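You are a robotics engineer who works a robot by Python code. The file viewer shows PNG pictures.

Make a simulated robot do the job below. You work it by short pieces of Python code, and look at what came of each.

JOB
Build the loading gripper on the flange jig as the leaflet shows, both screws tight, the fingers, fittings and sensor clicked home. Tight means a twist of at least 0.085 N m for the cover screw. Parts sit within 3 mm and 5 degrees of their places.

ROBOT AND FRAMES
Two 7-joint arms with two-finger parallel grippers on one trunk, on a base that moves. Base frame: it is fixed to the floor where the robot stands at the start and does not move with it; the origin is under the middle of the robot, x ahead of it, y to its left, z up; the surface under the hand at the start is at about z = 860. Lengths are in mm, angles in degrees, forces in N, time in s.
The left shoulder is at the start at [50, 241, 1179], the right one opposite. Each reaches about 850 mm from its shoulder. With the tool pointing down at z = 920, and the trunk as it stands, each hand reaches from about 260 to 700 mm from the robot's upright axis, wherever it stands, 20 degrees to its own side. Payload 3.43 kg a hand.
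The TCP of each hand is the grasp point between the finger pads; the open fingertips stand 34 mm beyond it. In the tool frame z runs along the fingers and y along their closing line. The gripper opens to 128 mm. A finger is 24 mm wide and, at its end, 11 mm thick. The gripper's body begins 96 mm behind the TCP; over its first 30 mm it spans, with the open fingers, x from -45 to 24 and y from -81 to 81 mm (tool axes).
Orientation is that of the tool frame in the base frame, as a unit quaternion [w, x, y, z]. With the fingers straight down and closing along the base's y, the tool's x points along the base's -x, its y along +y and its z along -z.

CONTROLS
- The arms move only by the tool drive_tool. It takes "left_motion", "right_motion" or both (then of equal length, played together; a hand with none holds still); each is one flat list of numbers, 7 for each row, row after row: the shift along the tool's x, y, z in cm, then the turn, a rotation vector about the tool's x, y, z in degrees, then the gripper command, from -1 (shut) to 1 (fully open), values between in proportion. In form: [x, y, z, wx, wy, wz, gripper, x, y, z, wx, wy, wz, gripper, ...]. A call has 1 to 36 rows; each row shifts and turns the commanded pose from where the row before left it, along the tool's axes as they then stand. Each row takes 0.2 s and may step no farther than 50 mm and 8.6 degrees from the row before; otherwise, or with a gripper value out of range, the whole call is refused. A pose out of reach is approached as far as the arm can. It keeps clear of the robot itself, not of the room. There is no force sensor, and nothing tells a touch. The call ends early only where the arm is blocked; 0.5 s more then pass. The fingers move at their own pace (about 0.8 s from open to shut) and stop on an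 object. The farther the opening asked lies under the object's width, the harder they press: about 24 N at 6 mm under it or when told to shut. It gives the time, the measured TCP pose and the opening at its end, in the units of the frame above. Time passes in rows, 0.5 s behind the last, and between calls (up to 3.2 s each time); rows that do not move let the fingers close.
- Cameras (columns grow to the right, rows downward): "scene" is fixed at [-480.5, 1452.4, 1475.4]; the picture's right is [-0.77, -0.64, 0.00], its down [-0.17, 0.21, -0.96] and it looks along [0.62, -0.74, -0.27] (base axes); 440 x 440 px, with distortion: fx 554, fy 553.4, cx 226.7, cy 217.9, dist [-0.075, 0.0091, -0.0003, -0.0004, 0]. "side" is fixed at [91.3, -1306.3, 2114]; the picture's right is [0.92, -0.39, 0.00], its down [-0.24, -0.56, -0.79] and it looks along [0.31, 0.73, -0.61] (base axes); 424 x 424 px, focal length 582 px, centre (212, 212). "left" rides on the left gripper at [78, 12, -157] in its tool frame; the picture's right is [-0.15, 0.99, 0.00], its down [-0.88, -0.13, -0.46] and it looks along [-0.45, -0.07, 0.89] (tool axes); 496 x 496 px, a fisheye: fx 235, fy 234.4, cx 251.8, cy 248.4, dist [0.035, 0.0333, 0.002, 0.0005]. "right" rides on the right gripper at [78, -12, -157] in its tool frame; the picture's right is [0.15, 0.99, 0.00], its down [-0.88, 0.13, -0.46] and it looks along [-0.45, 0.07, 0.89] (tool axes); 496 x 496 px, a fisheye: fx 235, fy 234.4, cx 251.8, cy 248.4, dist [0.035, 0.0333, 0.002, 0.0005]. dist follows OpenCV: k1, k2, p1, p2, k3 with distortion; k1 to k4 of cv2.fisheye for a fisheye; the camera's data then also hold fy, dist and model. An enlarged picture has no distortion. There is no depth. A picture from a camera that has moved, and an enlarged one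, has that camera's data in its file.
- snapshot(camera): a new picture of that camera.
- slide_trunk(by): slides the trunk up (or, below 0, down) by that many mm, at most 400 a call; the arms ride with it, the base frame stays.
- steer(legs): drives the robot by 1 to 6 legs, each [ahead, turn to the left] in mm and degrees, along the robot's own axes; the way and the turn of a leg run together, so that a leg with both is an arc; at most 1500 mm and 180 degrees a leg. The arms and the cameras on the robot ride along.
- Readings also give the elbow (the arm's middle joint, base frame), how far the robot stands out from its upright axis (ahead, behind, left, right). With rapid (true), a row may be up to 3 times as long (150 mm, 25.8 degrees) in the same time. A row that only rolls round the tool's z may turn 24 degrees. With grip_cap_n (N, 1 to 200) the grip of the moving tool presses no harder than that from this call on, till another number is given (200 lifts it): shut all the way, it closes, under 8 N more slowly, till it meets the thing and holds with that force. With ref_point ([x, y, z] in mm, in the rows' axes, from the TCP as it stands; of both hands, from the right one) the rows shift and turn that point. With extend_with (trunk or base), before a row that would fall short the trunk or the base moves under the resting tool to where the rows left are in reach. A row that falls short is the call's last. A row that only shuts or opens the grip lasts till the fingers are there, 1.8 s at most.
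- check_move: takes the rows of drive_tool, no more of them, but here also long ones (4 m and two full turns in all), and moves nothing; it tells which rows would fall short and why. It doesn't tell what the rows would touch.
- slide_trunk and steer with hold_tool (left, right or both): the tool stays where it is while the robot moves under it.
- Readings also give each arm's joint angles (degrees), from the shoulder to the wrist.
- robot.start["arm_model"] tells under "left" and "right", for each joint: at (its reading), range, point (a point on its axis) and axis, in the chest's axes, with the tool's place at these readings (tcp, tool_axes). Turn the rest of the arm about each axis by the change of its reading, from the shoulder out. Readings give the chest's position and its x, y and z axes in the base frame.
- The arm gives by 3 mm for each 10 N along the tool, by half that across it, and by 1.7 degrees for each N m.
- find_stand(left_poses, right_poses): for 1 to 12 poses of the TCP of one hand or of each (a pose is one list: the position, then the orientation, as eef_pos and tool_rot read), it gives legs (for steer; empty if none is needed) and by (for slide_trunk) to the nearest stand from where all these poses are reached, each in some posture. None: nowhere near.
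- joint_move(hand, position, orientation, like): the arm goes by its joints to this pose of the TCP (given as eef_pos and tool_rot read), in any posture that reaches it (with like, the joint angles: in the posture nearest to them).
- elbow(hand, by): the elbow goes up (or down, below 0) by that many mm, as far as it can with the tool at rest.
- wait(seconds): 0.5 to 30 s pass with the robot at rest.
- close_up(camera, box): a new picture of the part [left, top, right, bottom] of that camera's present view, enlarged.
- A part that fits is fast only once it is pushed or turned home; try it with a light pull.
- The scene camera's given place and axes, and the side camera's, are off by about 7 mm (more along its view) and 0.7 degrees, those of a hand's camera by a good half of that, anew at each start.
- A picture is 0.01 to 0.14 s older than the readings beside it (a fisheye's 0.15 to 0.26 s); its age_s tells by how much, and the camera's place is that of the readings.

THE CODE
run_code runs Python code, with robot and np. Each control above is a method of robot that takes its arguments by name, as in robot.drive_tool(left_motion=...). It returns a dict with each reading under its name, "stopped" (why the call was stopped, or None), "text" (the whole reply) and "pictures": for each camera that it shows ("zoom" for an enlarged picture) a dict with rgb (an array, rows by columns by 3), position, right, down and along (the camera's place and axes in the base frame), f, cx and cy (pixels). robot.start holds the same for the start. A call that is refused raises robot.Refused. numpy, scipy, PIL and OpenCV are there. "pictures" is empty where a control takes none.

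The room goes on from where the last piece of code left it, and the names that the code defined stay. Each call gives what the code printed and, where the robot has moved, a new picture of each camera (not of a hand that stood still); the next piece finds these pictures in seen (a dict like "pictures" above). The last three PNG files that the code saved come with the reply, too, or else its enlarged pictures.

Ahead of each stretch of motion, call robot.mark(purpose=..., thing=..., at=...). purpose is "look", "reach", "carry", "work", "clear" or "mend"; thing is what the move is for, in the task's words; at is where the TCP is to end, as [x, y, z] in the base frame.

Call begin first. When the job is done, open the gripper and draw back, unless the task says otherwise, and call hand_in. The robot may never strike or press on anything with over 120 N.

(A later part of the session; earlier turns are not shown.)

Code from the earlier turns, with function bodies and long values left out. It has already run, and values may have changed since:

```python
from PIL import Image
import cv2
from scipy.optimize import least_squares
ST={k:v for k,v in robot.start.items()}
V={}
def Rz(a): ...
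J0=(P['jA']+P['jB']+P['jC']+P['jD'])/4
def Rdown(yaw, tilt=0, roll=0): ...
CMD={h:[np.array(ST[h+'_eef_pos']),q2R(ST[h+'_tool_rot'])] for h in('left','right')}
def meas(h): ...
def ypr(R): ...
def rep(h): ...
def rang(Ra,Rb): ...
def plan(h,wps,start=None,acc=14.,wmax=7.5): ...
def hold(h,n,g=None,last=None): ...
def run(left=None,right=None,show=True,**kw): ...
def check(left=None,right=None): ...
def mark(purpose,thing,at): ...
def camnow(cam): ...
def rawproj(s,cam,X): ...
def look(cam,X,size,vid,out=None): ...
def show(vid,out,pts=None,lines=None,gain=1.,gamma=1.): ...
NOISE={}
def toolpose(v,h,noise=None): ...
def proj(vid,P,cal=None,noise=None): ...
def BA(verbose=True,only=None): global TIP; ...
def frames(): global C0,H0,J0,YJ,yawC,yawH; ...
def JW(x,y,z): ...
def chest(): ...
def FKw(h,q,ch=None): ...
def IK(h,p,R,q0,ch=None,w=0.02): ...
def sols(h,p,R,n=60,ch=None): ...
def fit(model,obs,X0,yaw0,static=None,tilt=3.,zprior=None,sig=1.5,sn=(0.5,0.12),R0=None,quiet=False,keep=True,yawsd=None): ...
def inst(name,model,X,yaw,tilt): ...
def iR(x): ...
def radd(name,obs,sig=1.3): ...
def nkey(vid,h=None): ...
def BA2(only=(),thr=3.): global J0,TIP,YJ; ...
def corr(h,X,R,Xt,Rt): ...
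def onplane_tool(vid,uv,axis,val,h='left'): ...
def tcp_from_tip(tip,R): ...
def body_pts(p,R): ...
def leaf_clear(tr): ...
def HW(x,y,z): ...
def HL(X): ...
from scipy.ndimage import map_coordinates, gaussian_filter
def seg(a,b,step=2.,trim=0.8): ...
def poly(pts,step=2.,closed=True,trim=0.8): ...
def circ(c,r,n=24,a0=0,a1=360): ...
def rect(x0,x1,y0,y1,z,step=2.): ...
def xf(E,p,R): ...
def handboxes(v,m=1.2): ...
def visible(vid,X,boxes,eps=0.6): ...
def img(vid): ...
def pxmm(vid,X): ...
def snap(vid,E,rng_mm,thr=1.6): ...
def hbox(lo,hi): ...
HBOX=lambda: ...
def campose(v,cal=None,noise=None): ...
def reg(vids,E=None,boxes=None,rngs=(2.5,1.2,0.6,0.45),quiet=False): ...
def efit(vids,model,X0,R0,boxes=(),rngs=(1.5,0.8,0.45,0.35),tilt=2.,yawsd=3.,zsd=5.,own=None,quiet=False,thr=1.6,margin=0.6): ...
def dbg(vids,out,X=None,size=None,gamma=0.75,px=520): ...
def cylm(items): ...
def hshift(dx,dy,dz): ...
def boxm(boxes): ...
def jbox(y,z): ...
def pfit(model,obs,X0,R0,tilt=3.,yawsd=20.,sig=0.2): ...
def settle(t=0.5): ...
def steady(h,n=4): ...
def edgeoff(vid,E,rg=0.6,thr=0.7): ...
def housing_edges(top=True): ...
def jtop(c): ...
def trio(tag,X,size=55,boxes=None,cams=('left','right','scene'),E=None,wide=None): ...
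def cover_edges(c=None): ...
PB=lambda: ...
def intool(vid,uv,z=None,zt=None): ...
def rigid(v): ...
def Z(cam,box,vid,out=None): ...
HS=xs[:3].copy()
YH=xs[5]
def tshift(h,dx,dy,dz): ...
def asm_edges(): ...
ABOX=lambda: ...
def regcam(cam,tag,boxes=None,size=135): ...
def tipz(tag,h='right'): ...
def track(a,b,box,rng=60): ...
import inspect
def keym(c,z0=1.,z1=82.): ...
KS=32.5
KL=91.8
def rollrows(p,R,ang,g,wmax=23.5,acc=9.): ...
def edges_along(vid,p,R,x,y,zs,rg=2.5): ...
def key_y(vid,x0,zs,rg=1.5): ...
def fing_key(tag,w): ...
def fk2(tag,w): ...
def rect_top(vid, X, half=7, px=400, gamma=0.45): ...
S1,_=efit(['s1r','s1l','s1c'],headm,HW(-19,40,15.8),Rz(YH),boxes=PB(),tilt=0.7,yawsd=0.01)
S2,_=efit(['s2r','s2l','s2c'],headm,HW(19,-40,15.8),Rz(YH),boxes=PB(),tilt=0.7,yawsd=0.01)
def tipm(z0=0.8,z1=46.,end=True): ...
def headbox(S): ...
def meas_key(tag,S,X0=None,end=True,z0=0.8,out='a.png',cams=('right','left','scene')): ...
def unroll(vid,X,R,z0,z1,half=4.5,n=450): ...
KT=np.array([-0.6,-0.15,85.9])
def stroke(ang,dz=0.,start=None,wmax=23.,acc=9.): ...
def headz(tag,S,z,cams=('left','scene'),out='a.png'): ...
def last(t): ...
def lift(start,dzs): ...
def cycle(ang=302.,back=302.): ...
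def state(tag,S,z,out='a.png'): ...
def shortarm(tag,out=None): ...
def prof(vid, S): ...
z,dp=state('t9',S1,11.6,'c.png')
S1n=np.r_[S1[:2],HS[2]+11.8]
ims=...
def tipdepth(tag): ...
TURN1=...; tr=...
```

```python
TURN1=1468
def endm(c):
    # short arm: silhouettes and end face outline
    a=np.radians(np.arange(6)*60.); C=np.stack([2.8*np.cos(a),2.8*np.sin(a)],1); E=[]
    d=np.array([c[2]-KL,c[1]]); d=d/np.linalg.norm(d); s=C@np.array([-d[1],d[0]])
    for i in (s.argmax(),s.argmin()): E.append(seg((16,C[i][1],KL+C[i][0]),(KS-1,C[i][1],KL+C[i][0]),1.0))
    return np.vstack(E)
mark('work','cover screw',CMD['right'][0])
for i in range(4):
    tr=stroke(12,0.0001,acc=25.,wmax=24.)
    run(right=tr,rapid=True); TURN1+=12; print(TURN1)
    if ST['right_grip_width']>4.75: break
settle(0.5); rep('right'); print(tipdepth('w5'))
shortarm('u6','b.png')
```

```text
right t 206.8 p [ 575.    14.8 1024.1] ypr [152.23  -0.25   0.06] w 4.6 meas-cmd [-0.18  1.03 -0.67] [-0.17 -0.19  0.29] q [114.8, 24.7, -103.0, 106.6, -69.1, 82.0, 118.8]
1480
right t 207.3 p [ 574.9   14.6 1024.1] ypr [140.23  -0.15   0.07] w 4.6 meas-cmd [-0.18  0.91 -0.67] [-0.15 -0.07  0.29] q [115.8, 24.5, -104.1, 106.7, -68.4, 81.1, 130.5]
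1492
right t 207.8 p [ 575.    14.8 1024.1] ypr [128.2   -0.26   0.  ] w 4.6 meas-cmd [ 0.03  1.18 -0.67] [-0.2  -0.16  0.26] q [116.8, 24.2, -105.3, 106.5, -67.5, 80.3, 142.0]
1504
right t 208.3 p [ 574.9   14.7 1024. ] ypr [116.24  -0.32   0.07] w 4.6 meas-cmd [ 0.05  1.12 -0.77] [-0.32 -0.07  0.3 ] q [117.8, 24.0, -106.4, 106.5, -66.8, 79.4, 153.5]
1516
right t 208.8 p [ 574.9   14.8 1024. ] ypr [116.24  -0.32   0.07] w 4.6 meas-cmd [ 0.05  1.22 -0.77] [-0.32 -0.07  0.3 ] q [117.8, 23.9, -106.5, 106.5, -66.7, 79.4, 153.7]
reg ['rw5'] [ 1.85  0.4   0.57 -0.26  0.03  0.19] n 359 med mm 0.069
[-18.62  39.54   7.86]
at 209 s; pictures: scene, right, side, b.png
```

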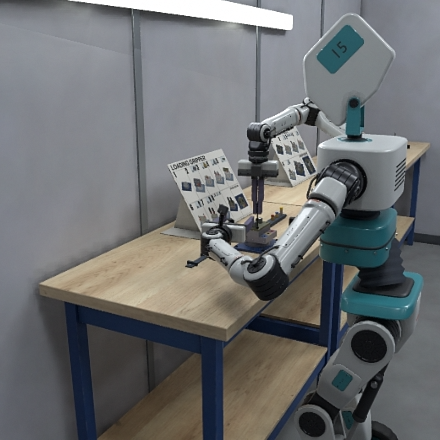

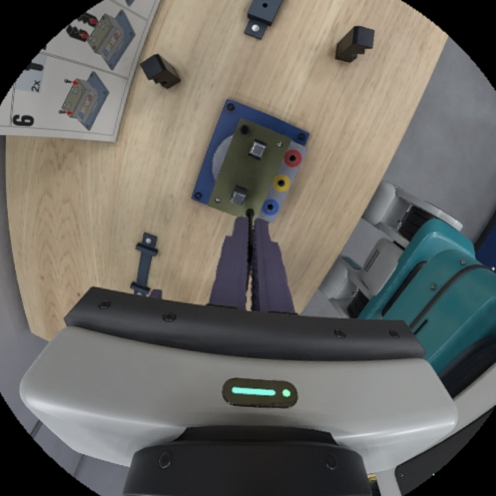

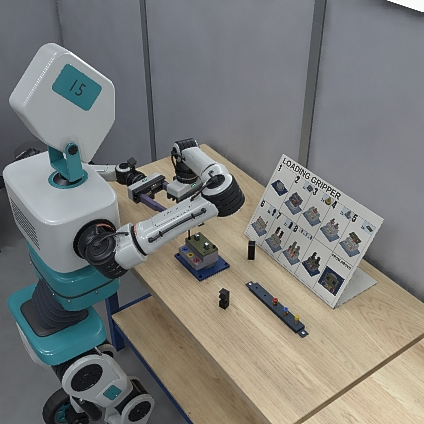

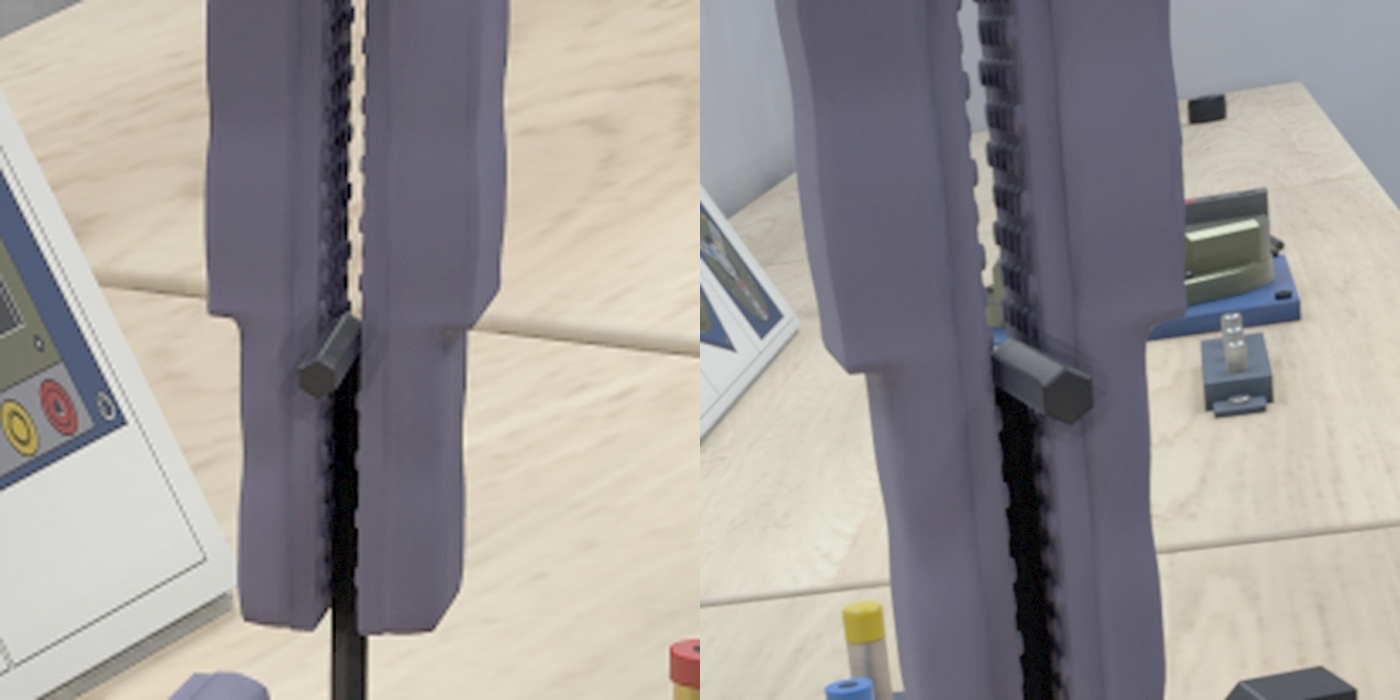

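```python
Sb=headz('t10',S1,11.6,out=None)
rows=[]
for k in 'cl':
    ims=[]
    for t in('t5','t7','t9','t10'):
        im,zs,pr,g=prof(t+k+'z',np.r_[S1[:2],0]+hshift(0.05,-0.2,0)+[0,0,HS[2]]); ims.append(((im/255)**0.55*255).clip(0,255).astype(np.uint8))
        m=(zs<14.3)&(zs>10.5); i=np.where(m)[0][g[m].argmin()]; m2=(zs<8.6)&(zs>4.5); j=np.where(m2)[0][g[m2].argmax()]
        print(t,k,'top rim',zs[i].round(2),'bottom',zs[j].round(2))
    rows.append(np.hstack(ims))
Image.fromarray(np.vstack(rows)).save('a.png')
def toolview(vid,x0,x1,y0,y1,z,k=25,gamma=0.4):
    p,R=toolpose(V[vid],'right'); xs=np.arange(x1,x0,-1/k); ys=np.arange(y0,y1,1/k)
    P=p+(xs[:,None,None]*R[:,0]+ys[None,:,None]*R[:,1]+z*R[:,2])
    uv=proj(vid,P.reshape(-1,3)).reshape(len(xs),len(ys),2)/2-0.5
    im=cv2.remap(V[vid]['rgb'],uv[...,0].astype(np.float32),uv[...,1].astype(np.float32),cv2.INTER_CUBIC)
    return ((im/255.)**gamma*255).astype(np.uint8)
p,R=CMD['right']; look('right',p+R@[-12,0,-6],45,'x1r')
Image.fromarray(np.hstack([toolview(v,-35,5,-8,8,-7,20) for v in('k4r','x1r')])).save('b.png')
```

```text
reg ['lt10'] [-0.88  0.89 -0.91 -0.17  0.1   0.16] n 331 med mm 0.094
efit [575.79  14.33 942.29] H frame [-18.89  39.84  11.7 ] dyaw,pitch,roll [0.   0.09 0.05] sd [0.13 0.24 0.12 0.68 0.67 0.01] n [19, 19] med 0.056
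t5 c top rim 12.1 bottom 6.3
t7 c top rim 11.5 bottom 5.9
t9 c top rim 11.35 bottom 5.9
t10 c top rim 11.35 bottom 5.9
t5 l top rim 12.05 bottom 5.75
t7 l top rim 11.35 bottom 5.75
t9 l top rim 11.35 bottom 5.7
t10 l top rim 11.3 bottom 5.7
at 209 s; pictures: a.png, b.png
```

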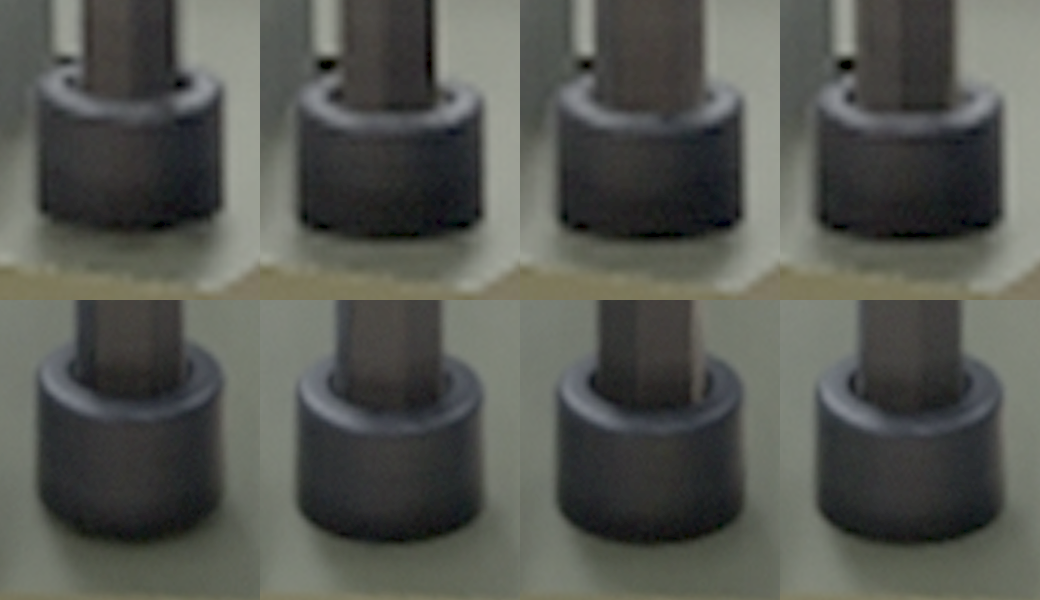

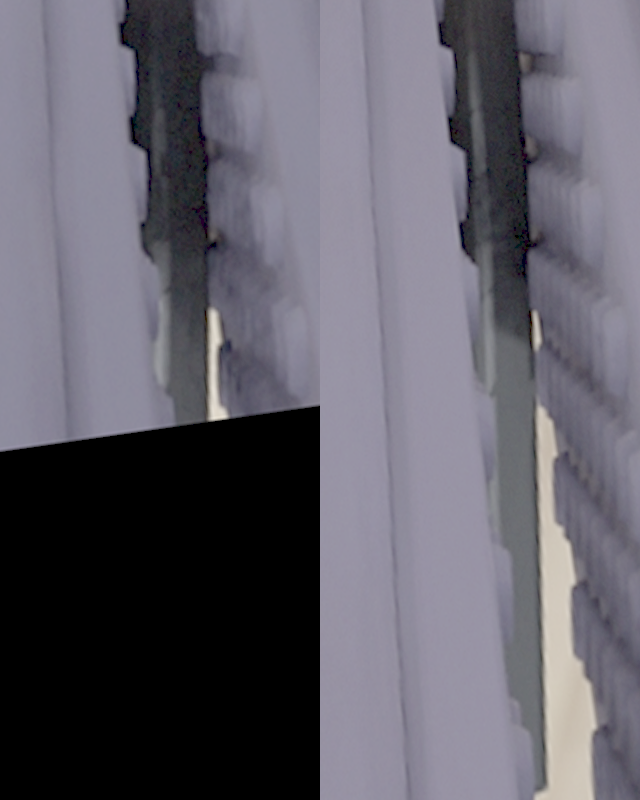

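```python
def twist(tag,vid=None,out=None):
    p,R=CMD['right']
    if vid is None: vid=tag+'tw'; look('right',p+R@[-20,0,-6],36,vid)
    p,R=toolpose(V[vid],'right'); xs=np.arange(-13,-31.5,-1.); y0=2.7
    out_=[]
    E=np.array([[*(p+R@[x,y0,-7.6]),*R[:,0]] for x in xs]); uv=proj(vid,E[:,:3]); W=V[vid]['rgb'].shape[0]*2
    ys=np.arange(1.2,4.6,0.02); G=cv2.cvtColor(V[vid]['rgb'],cv2.COLOR_RGB2GRAY).astype(np.float32)
    for x in xs:
        q=proj(vid,p+np.array([[x,y,-7.6] for y in ys])@R.T)/2-0.5
        if q.min()<2 or q.max()>W/2-3: continue
        pr=gaussian_filter(map_coordinates(G,[q[:,1],q[:,0]],order=1),2); g=np.gradient(pr); i=g.argmax(); out_.append((x,ys[i],g[i]))
    o=np.array(out_); o=o[o[:,2]>0.35*o[:,2].max()]
    s=least_squares(lambda a:a[0]+a[1]*(o[:,0]+22)-o[:,1],[2.7,0],loss='cauchy',f_scale=0.04).x
    print(tag,'edge y at x=-22: %.3f'%s[0],'slope deg %.2f'%(-np.degrees(s[1])),'n',len(o),o[:,1].round(2).tolist())
    if out: Image.fromarray(toolview(vid,-35,5,-8,8,-7.6,20)).save(out)
    return s[0],-np.degrees(s[1])
twist('k4','k4r')
for v in('rt8','rt9','rw1','rw2','rw3'):
    try: twist(v,v)
    except Exception as e: print(v,'n/a')
twist('x1')
mark('work','cover screw',CMD['right'][0])
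run(right=stroke(12,0.0001,acc=25.,wmax=24.),rapid=True); TURN1+=12; settle(0.5)
twist('x2',out='a.png')
```

```text
k4 edge y at x=-22: 2.600 slope deg 1.15 n 2 [2.42, 2.44]
rt8 edge y at x=-22: 2.674 slope deg 1.01 n 9 [2.52, 2.48, 2.62, 2.58, 2.54, 2.64, 2.6, 2.56, 2.68]
rt9 edge y at x=-22: 2.659 slope deg 0.91 n 9 [2.52, 2.48, 2.62, 2.58, 2.54, 2.64, 2.6, 2.56, 2.66]
rw1 n/a
rw2 n/a
rw3 n/a
x1 edge y at x=-22: 2.964 slope deg 1.73 n 17 [2.74, 2.82, 2.82, 2.82, 2.86, 2.92, 2.94, 2.94, 3.02, 3.04, 3.04, 3.08, 3.12, 3.14, 3.16, 3.22, 3.24]
right t 209.3 p [ 574.8   14.7 1024. ] ypr [104.22  -0.18  -0.14] w 4.6 meas-cmd [ 0.08  1.13 -0.77] [-0.14 -0.18  0.28] q [118.9, 23.7, -107.7, 106.6, -66.0, 78.3, 165.1]
x2 edge y at x=-22: 3.121 slope deg 2.26 n 17 [2.84, 2.88, 2.94, 2.96, 3.0, 3.06, 3.06, 3.12, 3.18, 3.18, 3.24, 3.3, 3.28, 3.36, 3.4, 3.4, 3.5]
at 210 s; pictures: scene, right, side, a.png
```

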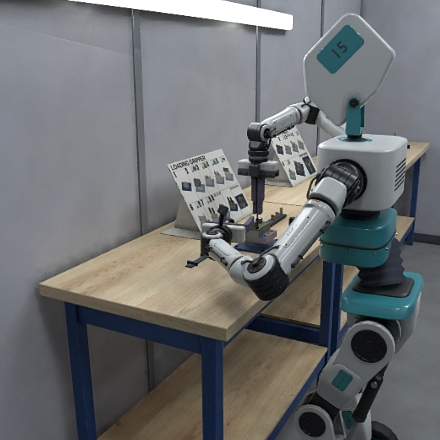

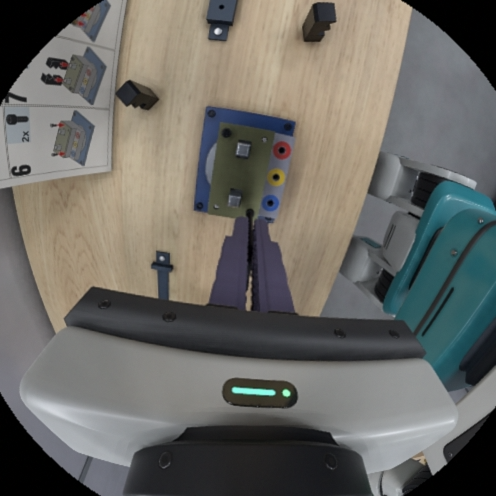

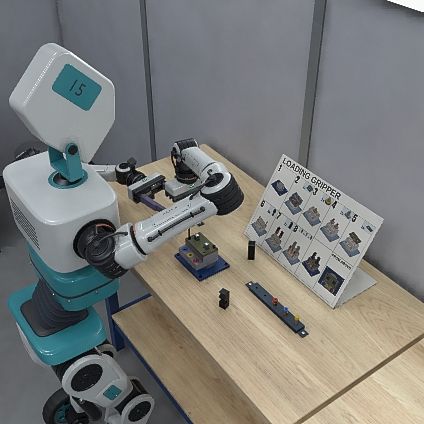

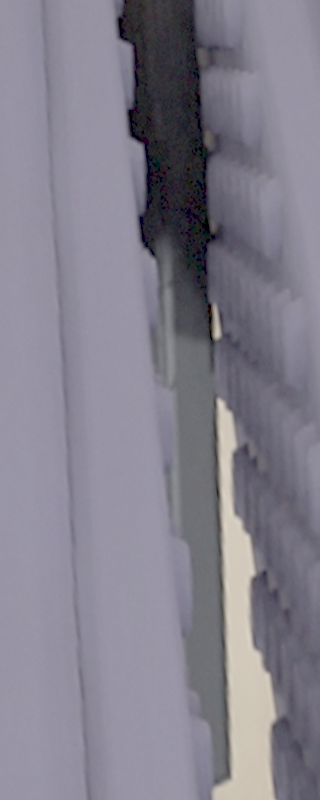

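```python
regcam('right','x2'); 
cy=ypr(CMD['right'][1])[0]; print('cmd now',cy)
def tyaw(vid):
    R=toolpose(V[vid],'right')[1]; return np.degrees(np.arctan2(-R[1,0]-R[0,1],-R[0,0]+R[1,1]))
for vid,c in(('rh1',YH+60),('ri1',YH+60),('rt3',129.94),('rt4',129.94),('rt5',129.94),('rt8',-148.06),('rt9',-148.06),('rw5',115.94),('rx2',103.94)):
    print(vid,round(tyaw(vid)-c,3))
```

```text
reg ['rx2'] [ 1.75 -0.25  1.14 -0.31  0.14  0.57] n 371 med mm 0.069
cmd now 103.94067077846164
rh1 0.071
ri1 0.038
rt3 -0.213
rt4 -0.036
rt5 0.083
rt8 0.354
rt9 0.355
rw5 0.47
rx2 0.754
at 210 s; pictures: 841_zoom.png
```

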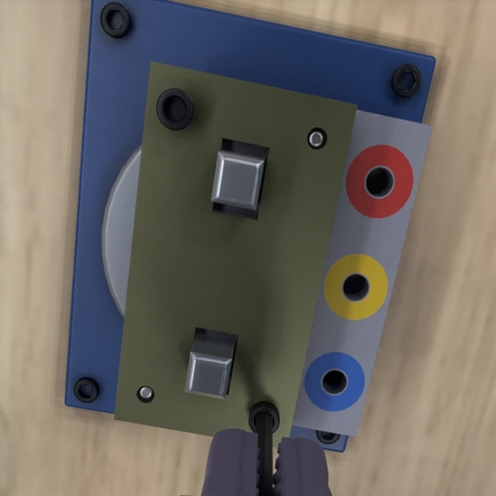

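```python
regcam('left','x2')
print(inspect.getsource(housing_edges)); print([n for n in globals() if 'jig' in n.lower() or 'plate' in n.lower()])
# rotation of the assembly against the jig plate, from the right camera: rectified pictures at plate height
def rectH(vid,z,half=75,k=6):
    g=np.arange(half,-half,-1/k); P=HW(-5,0,z)+g[:,None,None]*Rz(YH)[:,0]+g[None,:,None]*Rz(YH)[:,1]
    uv=proj(vid,P.reshape(-1,3)).reshape(len(g),len(g),2)/2-0.5
    return cv2.remap(V[vid]['rgb'],uv[...,0].astype(np.float32),uv[...,1].astype(np.float32),cv2.INTER_CUBIC)
print(J0, HS)
Image.fromarray(np.hstack([rectH('rt5',-62),rectH('rx2',-62)])).save('a.png')
```

```text
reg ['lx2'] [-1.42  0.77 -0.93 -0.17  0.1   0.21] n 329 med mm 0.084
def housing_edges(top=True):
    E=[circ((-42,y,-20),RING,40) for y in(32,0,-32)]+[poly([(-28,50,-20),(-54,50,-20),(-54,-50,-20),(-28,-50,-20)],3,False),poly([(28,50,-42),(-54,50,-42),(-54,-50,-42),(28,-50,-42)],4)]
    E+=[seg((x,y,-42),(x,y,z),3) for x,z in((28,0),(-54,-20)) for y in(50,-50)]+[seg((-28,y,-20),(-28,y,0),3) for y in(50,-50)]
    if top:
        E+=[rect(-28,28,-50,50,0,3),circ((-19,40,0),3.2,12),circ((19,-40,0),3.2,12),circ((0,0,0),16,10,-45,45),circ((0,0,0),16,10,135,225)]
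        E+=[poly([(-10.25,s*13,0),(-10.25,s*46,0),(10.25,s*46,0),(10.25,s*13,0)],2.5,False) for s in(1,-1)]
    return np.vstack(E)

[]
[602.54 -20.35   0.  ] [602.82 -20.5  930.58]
at 210 s; pictures: a.png
```

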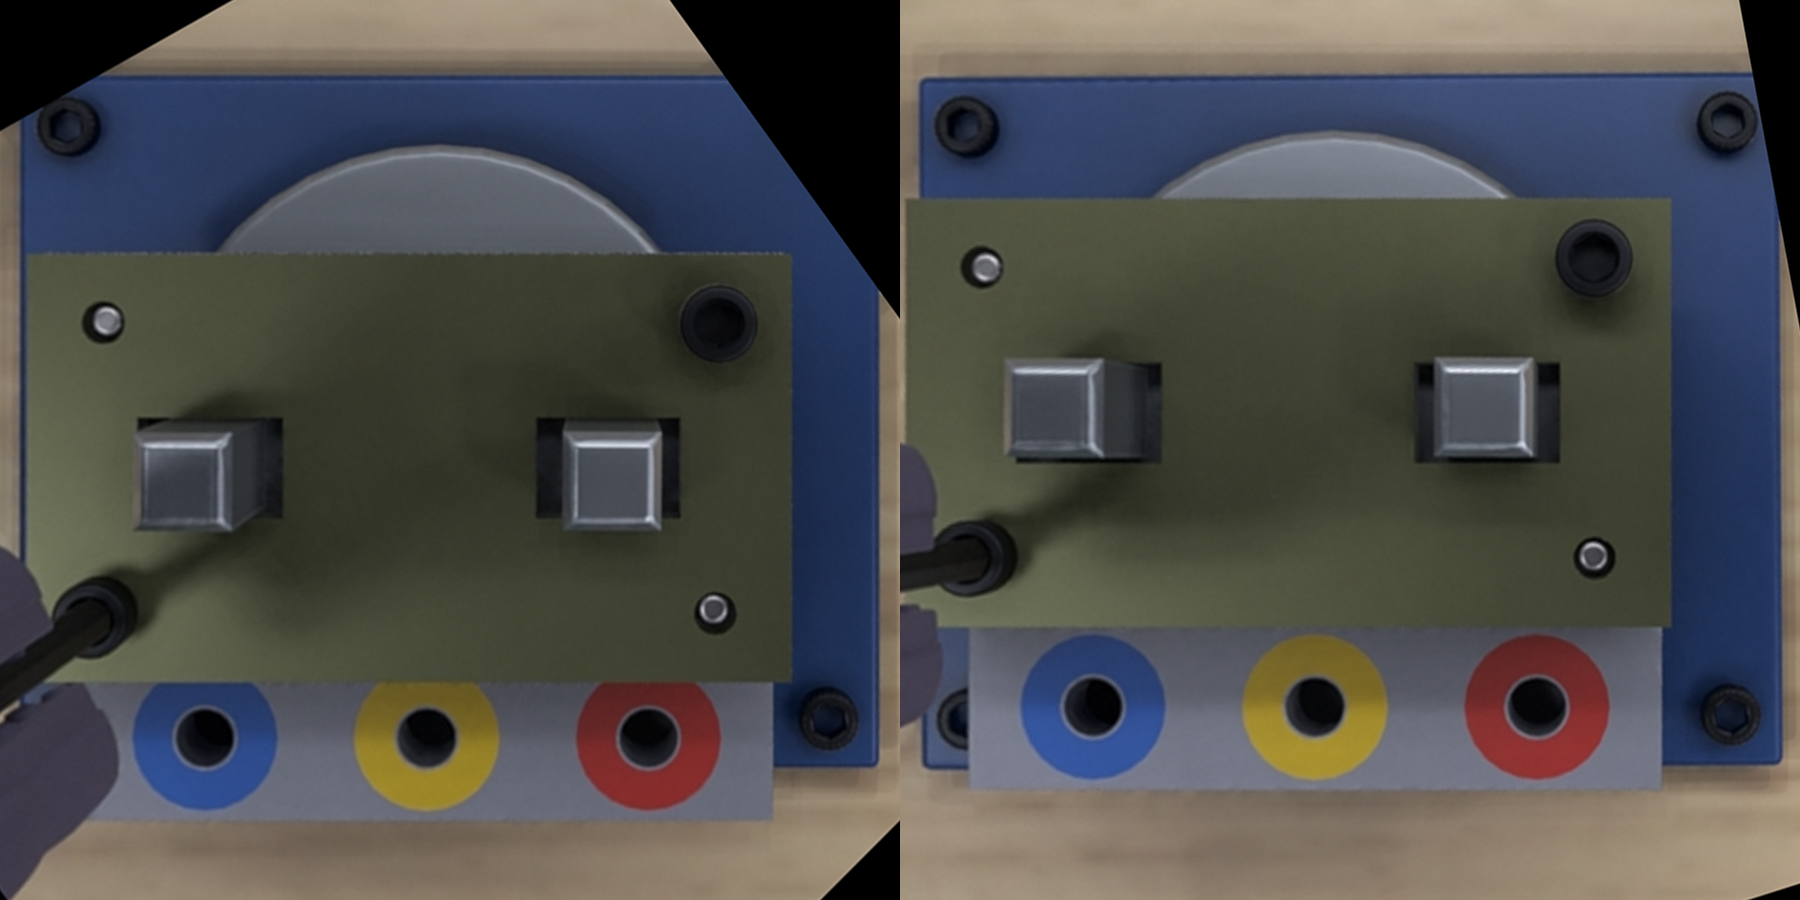

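```python
t0=stroke(-8.,0.0001,acc=5.,wmax=5.); t1=lift(last(t0),[0,2.5,5.6,6.6]); t2=stroke(-120.5,0,start=last(t1),wmax=24.,acc=11.); t3=lift(last(t2),[-1.6,-4.0,-6.0,-6.6])
tr=t0+t1+t2+t3
mark('work','cover screw',tr[-1][0])
run(right=tr,rapid=True); settle(0.5)
t=tipdepth('y0'); print('tip',t)
b0=twist('y0')
```

```text
right t 213.5 p [ 575.    15.3 1024.1] ypr [-127.43   -0.1     0.05] w 4.6 meas-cmd [-0.21  0.73 -0.67] [ 0.05 -0.1   0.13] q [107.1, 25.8, -94.4, 106.7, -74.5, 88.6, 40.7]
reg ['ry0'] [ 0.8   0.49  1.07  0.07 -0.01  0.48] n 333 med mm 0.068
tip [-18.37  40.31   8.32]
y0 edge y at x=-22: 2.587 slope deg 0.41 n 19 [2.5, 2.54, 2.56, 2.54, 2.54, 2.54, 2.56, 2.6, 2.6, 2.6, 2.58, 2.58, 2.6, 2.64, 2.64, 2.64, 2.64, 2.62, 2.64]
at 214 s; pictures: scene, right, side, 847_zoom.png, 849_zoom.png
```

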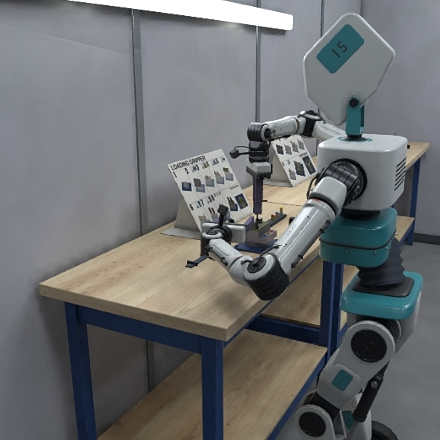

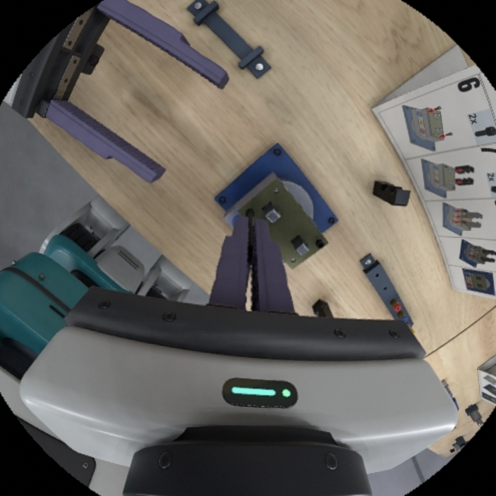

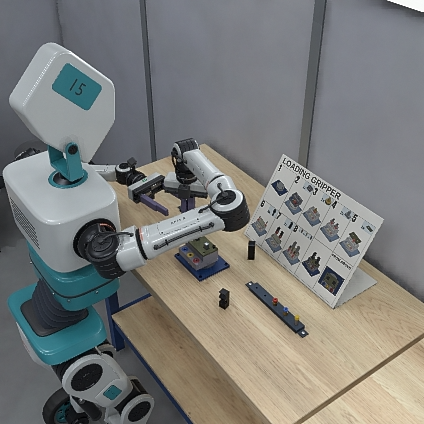

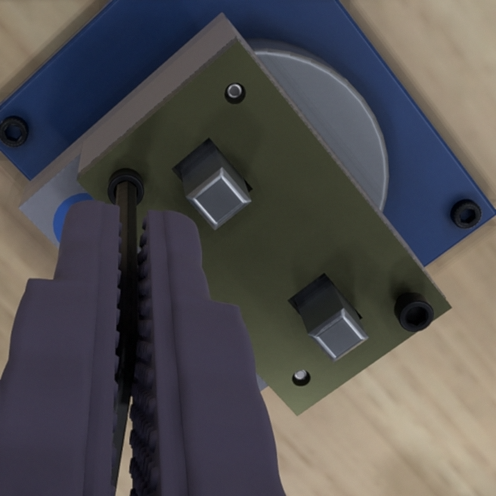

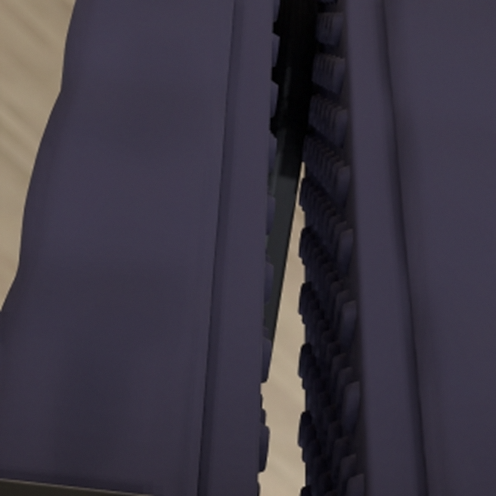

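```python
mark('work','cover screw',CMD['right'][0])
for i,a in enumerate((19,10,10,10)):
    run(right=stroke(a,0.0001,acc=12.,wmax=12.),rapid=True); TURN1+=a-(8.5 if i==0 else 0); settle(0.5)
    e,s=twist('y%d'%(i+1)); print('turn',TURN1,'lag',round(s-b0[1],2),round(e-b0[0],2),'w',ST['right_grip_width'])
    if s-b0[1]>3.0 or ST['right_grip_width']>4.75: break
Image.fromarray(toolview('y%dtw'%(i+1),-35,5,-8,8,-7.6,20)).save('a.png')
```

```text
right t 215.1 p [ 575.6   15.3 1023.6] ypr [-146.03   -0.      0.  ] w 4.6 meas-cmd [ 0.3   0.91 -1.17] [0.   0.   0.53] q [108.8, 25.6, -96.5, 106.4, -73.2, 87.0, 58.6]
y1 edge y at x=-22: 3.217 slope deg 2.53 n 17 [2.86, 2.98, 2.98, 3.06, 3.1, 3.1, 3.2, 3.2, 3.26, 3.32, 3.32, 3.42, 3.44, 3.46, 3.54, 3.56, 3.62]
turn 1538.5 lag 2.13 0.63 w 4.6
right t 216.2 p [ 575.5   15.1 1023.6] ypr [-155.87    0.06   -0.25] w 4.7 meas-cmd [ 0.17  0.81 -1.17] [0.2  0.16 0.68] q [109.4, 25.7, -97.1, 106.5, -72.8, 86.4, 68.2]
y2 edge y at x=-22: 3.359 slope deg 3.21 n 17 [2.94, 3.04, 3.06, 3.18, 3.18, 3.28, 3.3, 3.36, 3.42, 3.46, 3.54, 3.54, 3.66, 3.68, 3.76, 3.78, 3.88]
turn 1548.5 lag 2.81 0.77 w 4.7
right t 217.4 p [ 575.5   15.  1023.6] ypr [-165.86    0.07   -0.36] w 4.8 meas-cmd [ 0.16  0.82 -1.17] [0.33 0.15 0.7 ] q [110.0, 25.7, -97.8, 106.6, -72.4, 85.7, 78.1]
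y3 edge y at x=-22: 3.528 slope deg 3.73 n 17 [3.06, 3.14, 3.2, 3.28, 3.34, 3.38, 3.48, 3.52, 3.6, 3.64, 3.76, 3.78, 3.86, 3.9, 4.02, 4.02, 4.12]
turn 1558.5 lag 3.33 0.94 w 4.8
at 218 s; pictures: scene, right, side, a.png
```

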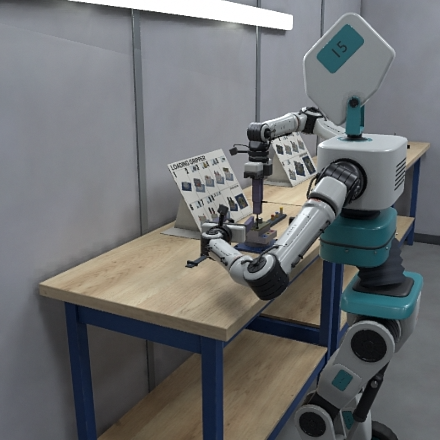

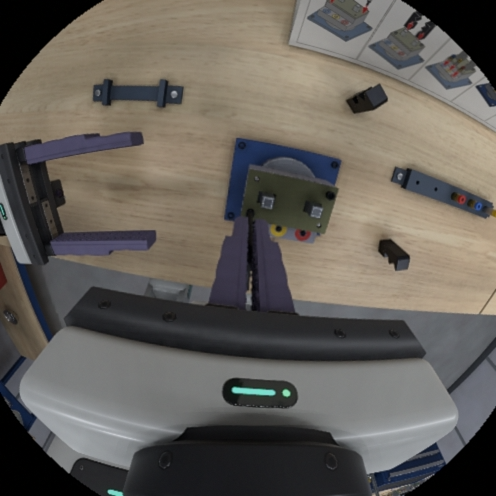

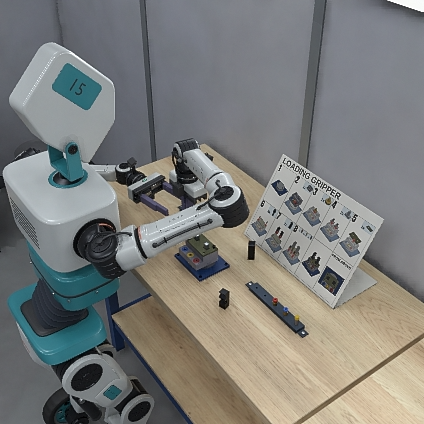

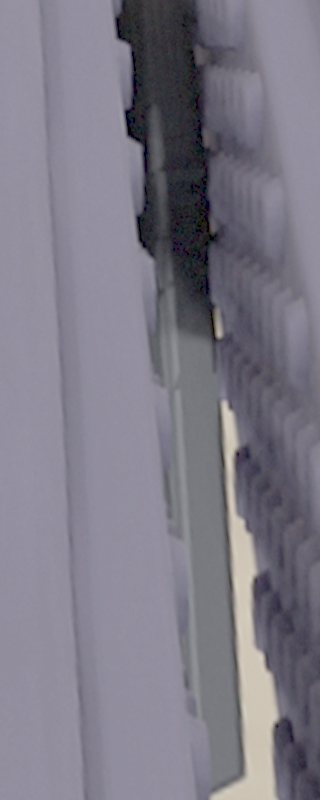

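```python
t0=stroke(-9.5,0.0001,acc=6.,wmax=6.); t1=lift(last(t0),[0,2.5,6.5])
p0,R0=last(t1); bias=np.array([0.9,0.3,-0.7])
R2=Rdown(YH+57); ph=HW(19.1,-40.2,18.6)-R2@KT-bias
y0=ypr(R0)[0]%360; dy=(YH+57+360)-y0; print(y0,dy)
t2=plan('right',[dict(p=p0+[0,0,17]+0.12*(ph-p0)*[1,1,0],R=Rdown(y0+0.22*dy),v=40,r=14),dict(p=np.r_[ph[:2],p0[2]+17]-0.06*(ph-p0)*[1,1,0],R=Rdown(y0+0.85*dy),v=40,r=14),dict(p=ph,R=R2,v=25)],start=(p0,R0),wmax=23.)
tr=t0+t1+t2
for p,R,g in t2: print(HL(p+R@KT).round(1),round(ypr(R)[0]),end=' | ')
print(max(rang(a[1],b[1]) for a,b in zip(tr,tr[1:])))
r=check(right=tr)
if 'every row' in r['text']:
    mark('carry','hex key',ph)
    run(right=tr,rapid=True); steady('right')
    print(ST["right joints allow a turn about the tool's z of"])
    X,Rk_=meas_key('h3',S2)
    S2b,_=efit(['h3r','h3l','h3c'],cylm([('sil',-5.6,-0.8,4.7),('ring',-5.9,4.7)]),S2,Rz(YH),boxes=PB(),tilt=0.7,yawsd=0.01)
    look('right',S1n,20,'s1done','b.png')
```

```text
202.94067077846168 226.49999999999991
[-19.4  38.7  16.9] -151 | [-18.1  35.8  21.7] -137 | [-16.1  31.4  29. ] -115 | [-12.1  23.   31.8] -93 | [-7.1 12.4 31.8] -70 | [-2.   1.9 31.8] -47 | [ 3.1 -8.5 31.8] -25 | [  8.1 -18.9  31.8] -2 | [ 12.9 -29.1  31.8] 21 | [ 16.1 -35.7  30.6] 38 | [ 17.1 -38.   25.7] 52 | [ 17.9 -39.6  21.2] 64 | [ 18.2 -40.3  19.3] 69 | 22.7264300455503
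19 rows: every row is in reach
right t 222.1 p [ 630.4  -54.9 1032.7] ypr [69.54 -0.25  0.04] w 4.6 meas-cmd [ 1.52  1.55 -3.08] [-0.22  0.12  0.1 ] q [95.1, 37.0, -80.2, 104.4, -82.6, 101.6, -167.9]
steady after 1 [ 630.5  -54.9 1032.4  175.   -10.7 1180.5 -350.    51. ]
[340.0, 0.0]
reg ['rh3'] [ 0.94  0.4   1.41 -0.38  0.22  0.67] n 387 med mm 0.067
reg ['lh3'] [-1.51  1.   -0.97 -0.15  0.08  0.37] n 326 med mm 0.093
efit [630.95 -55.53 948.25] H frame [ 19.93 -40.27  17.66] dyaw,pitch,roll [53.44 -0.3   0.4 ] sd [0.05 0.08 0.06 0.2  0.13 0.97] n [53, 86, 87] med 0.101
  tip-screw (H axes) [0.77 0.03 1.94]  tilt dir (H) deg [ 0.14 -0.48]  true-cmd [ 1.72  0.41 -1.64]
efit [630.01 -55.94 946.19] H frame [ 18.92 -40.47  15.6 ] dyaw,pitch,roll [0.   0.02 0.  ] sd [0.08 0.15 0.1  0.69 0.67 0.01] n [18, 19, 12] med 0.116
at 223 s; pictures: scene, right, side, a.png, b.png
```

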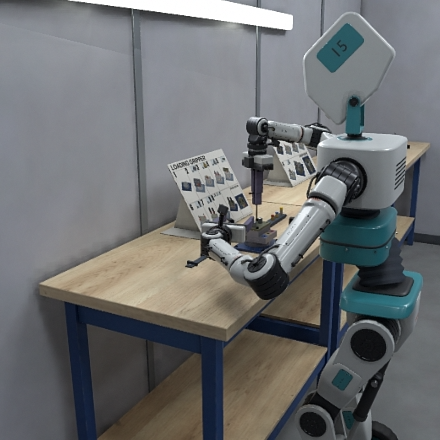

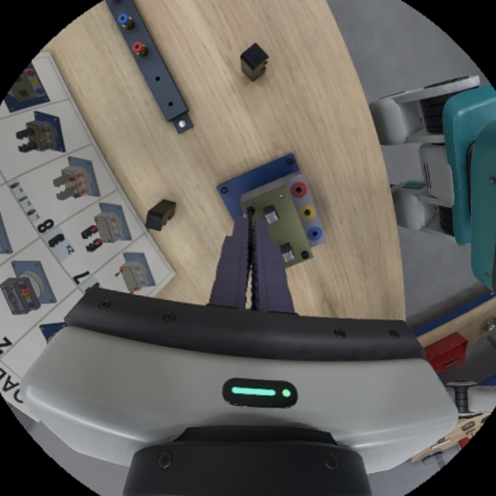

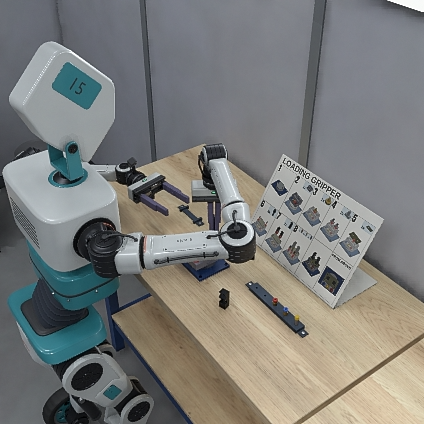

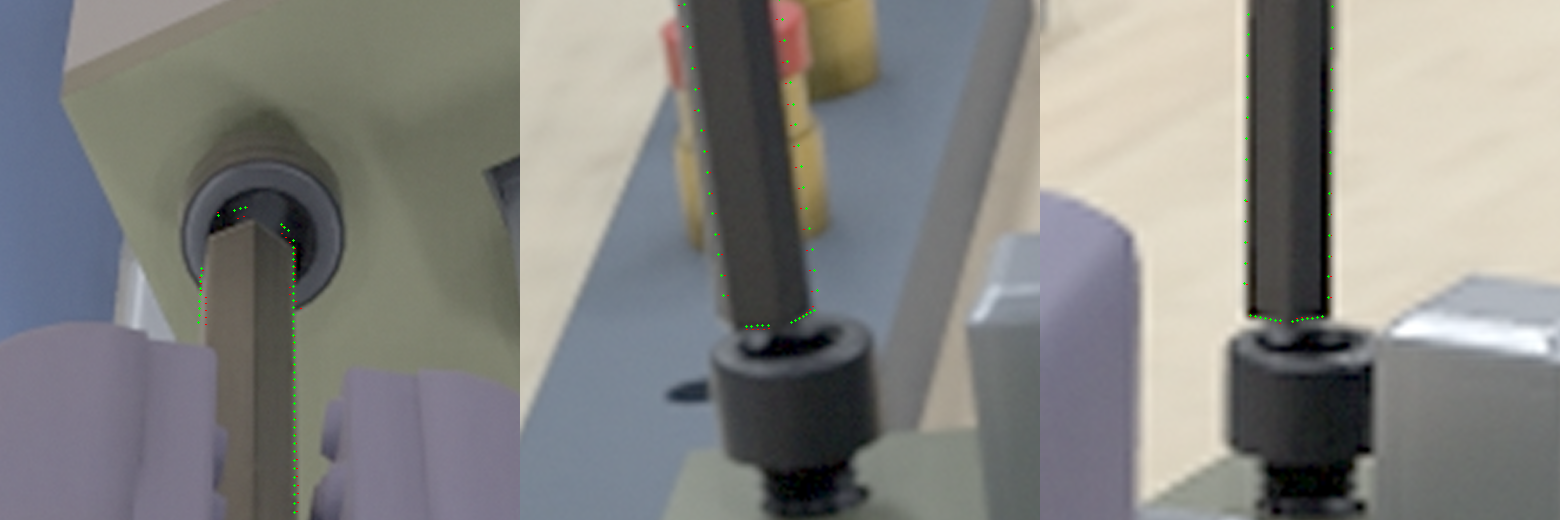

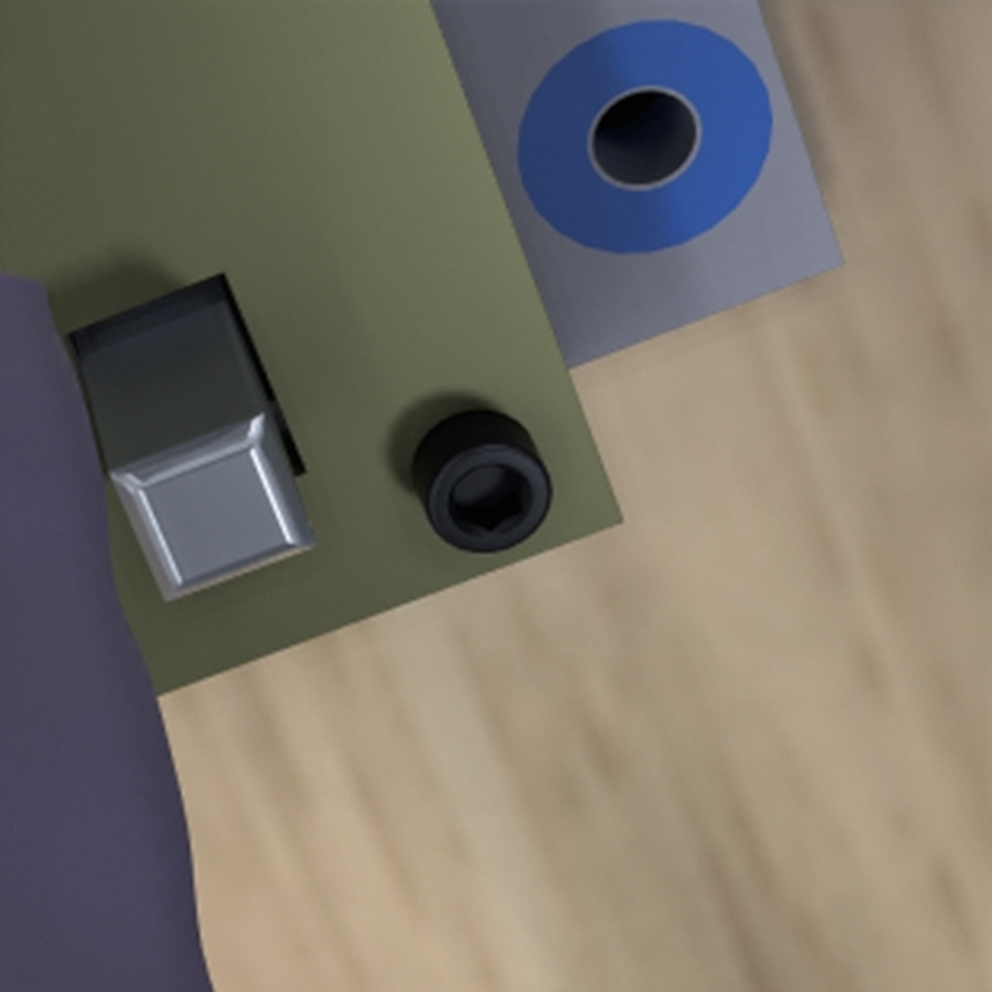

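```python
def asm_model(c):
    E=asm_edges(); return np.hstack([(E[:,:3]-HS)@Rz(YH),E[:,3:]@Rz(YH)])
NOISE[nkey('lh3')]=np.array([-0.84,1.5,-0.86,-0.15,0.07,-0.03])
own=[(lo,hi) for _,_,lo,hi in ABOX()]
pA,RA=efit(['lh3','ch3'],asm_model,HS,Rz(YH),own=own,tilt=0.05,zsd=0.1,rngs=(1.2,0.7,0.45))
# same fit on earlier pictures as a reference
NOISE[nkey('lt5')]=np.array([-0.84,1.5,-0.86,-0.15,0.07,-0.03])
pB,RB=efit(['lt5','ct5'],asm_model,HS,Rz(YH),own=own,tilt=0.05,zsd=0.1,rngs=(1.2,0.7,0.45))
dY=ypr(RA@RB.T@Rdown(0))[0]; print('moved',(pA-pB)@Rz(YH),dY)
```

```text
efit [602.16 -19.74 930.95] H frame [-0.47  0.89  0.37] dyaw,pitch,roll [-0.4   0.05  0.09] sd [0.04 0.08 0.04 0.03 0.04 0.03] n [327, 414] med 0.093
efit [602.83 -20.45 930.66] H frame [0.03 0.04 0.07] dyaw,pitch,roll [0.01 0.03 0.06] sd [0.04 0.08 0.04 0.03 0.04 0.03] n [332, 411] med 0.095
moved [-0.5   0.84  0.3 ] -0.41059064624746994
at 223 s; pictures: none, as the robot has not moved
```

```python
def trk(a,b,X,half=22):
    u=proj(a,X); box=[u[0]-half,u[1]-half,u[0]+half,u[1]+half]
    A=cv2.cvtColor(V[a]['rgb'],cv2.COLOR_RGB2GRAY).astype(np.float32);B=cv2.cvtColor(V[b]['rgb'],cv2.COLOR_RGB2GRAY).astype(np.float32)
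    x0,y0,x1,y1=[int(t/2) for t in box]; m=14; r=cv2.matchTemplate(B[max(y0-m,0):y1+m,max(x0-m,0):x1+m],A[y0:y1,x0:x1],cv2.TM_CCOEFF_NORMED); _,mx,_,(x,y)=cv2.minMaxLoc(r)
    f=lambda l,c,rr:0.5*(l-rr)/(l-2*c+rr)
    dx=x+f(r[y,x-1],r[y,x],r[y,x+1])-(x0-max(x0-m,0)); dy=y+f(r[y-1,x],r[y,x],r[y+1,x])-(y0-max(y0-m,0))
    return (np.array([2*dx,2*dy])/pxmm(a,X)).round(2),round(mx,2)
for a,b in(('ct5','ch3'),('lt5','lh3')):
    print(a,V[a]['cx'],V[b]['cx'],V[a]['cy'],V[b]['cy'])
    for nm,X_ in(('cover corner -x+y',HW(-28,50,6)),('cover corner -x-y',HW(-28,-50,6)),('cover +x+y',HW(28,50,6)),('housing low corner',HW(-54,50,-42)),('blue',HW(-42,32,-20)),('red',HW(-42,-32,-20)),('plate screw +x+y',HW(48,62,-58)),('plate screw -x+y',HW(-48,62,-58))):
        try: print('  ',nm,trk(a,b,X_,30))
        except Exception as e: print('  ',nm,'n/a')
Image.fromarray(np.hstack([cv2.resize(V[v]['rgb'],(750,750),interpolation=cv2.INTER_CUBIC) for v in('ct5','ch3')])).save('a.png')
Image.fromarray(np.hstack([cv2.resize(V[v]['rgb'],(750,750),interpolation=cv2.INTER_CUBIC) for v in('lt5','lh3')])).save('b.png')
```

```text
ct5 -150.0 -150.0 123.1 123.1
   cover corner -x+y (array([-0.18,  0.13]), 0.96)
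   cover corner -x-y (array([0.4 , 0.06]), 0.98)
   cover +x+y (array([-0.35,  0.32]), 0.99)
   housing low corner (array([-0.42, -0.05]), 0.96)
   blue (array([-0.38,  0.06]), 0.99)
   red (array([0.07, 0.13]), 0.97)
   plate screw +x+y (array([134.2 ,  -3.44]), 0.97)
   plate screw -x+y n/a
lt5 63.5 63.5 345.7 345.7
   cover corner -x+y (array([-0.02, -0.32]), 0.83)
   cover corner -x-y (array([ 0.31, -0.22]), 0.96)
   cover +x+y (array([ 0.  , -0.41]), 0.99)
   housing low corner (array([ 0.01, -0.05]), 0.95)
   blue (array([ 0.  , -0.09]), 0.98)
   red (array([-0.01, -0.01]), 0.99)
   plate screw +x+y n/a
   plate screw -x+y n/a
at 223 s; pictures: a.png, b.png
```

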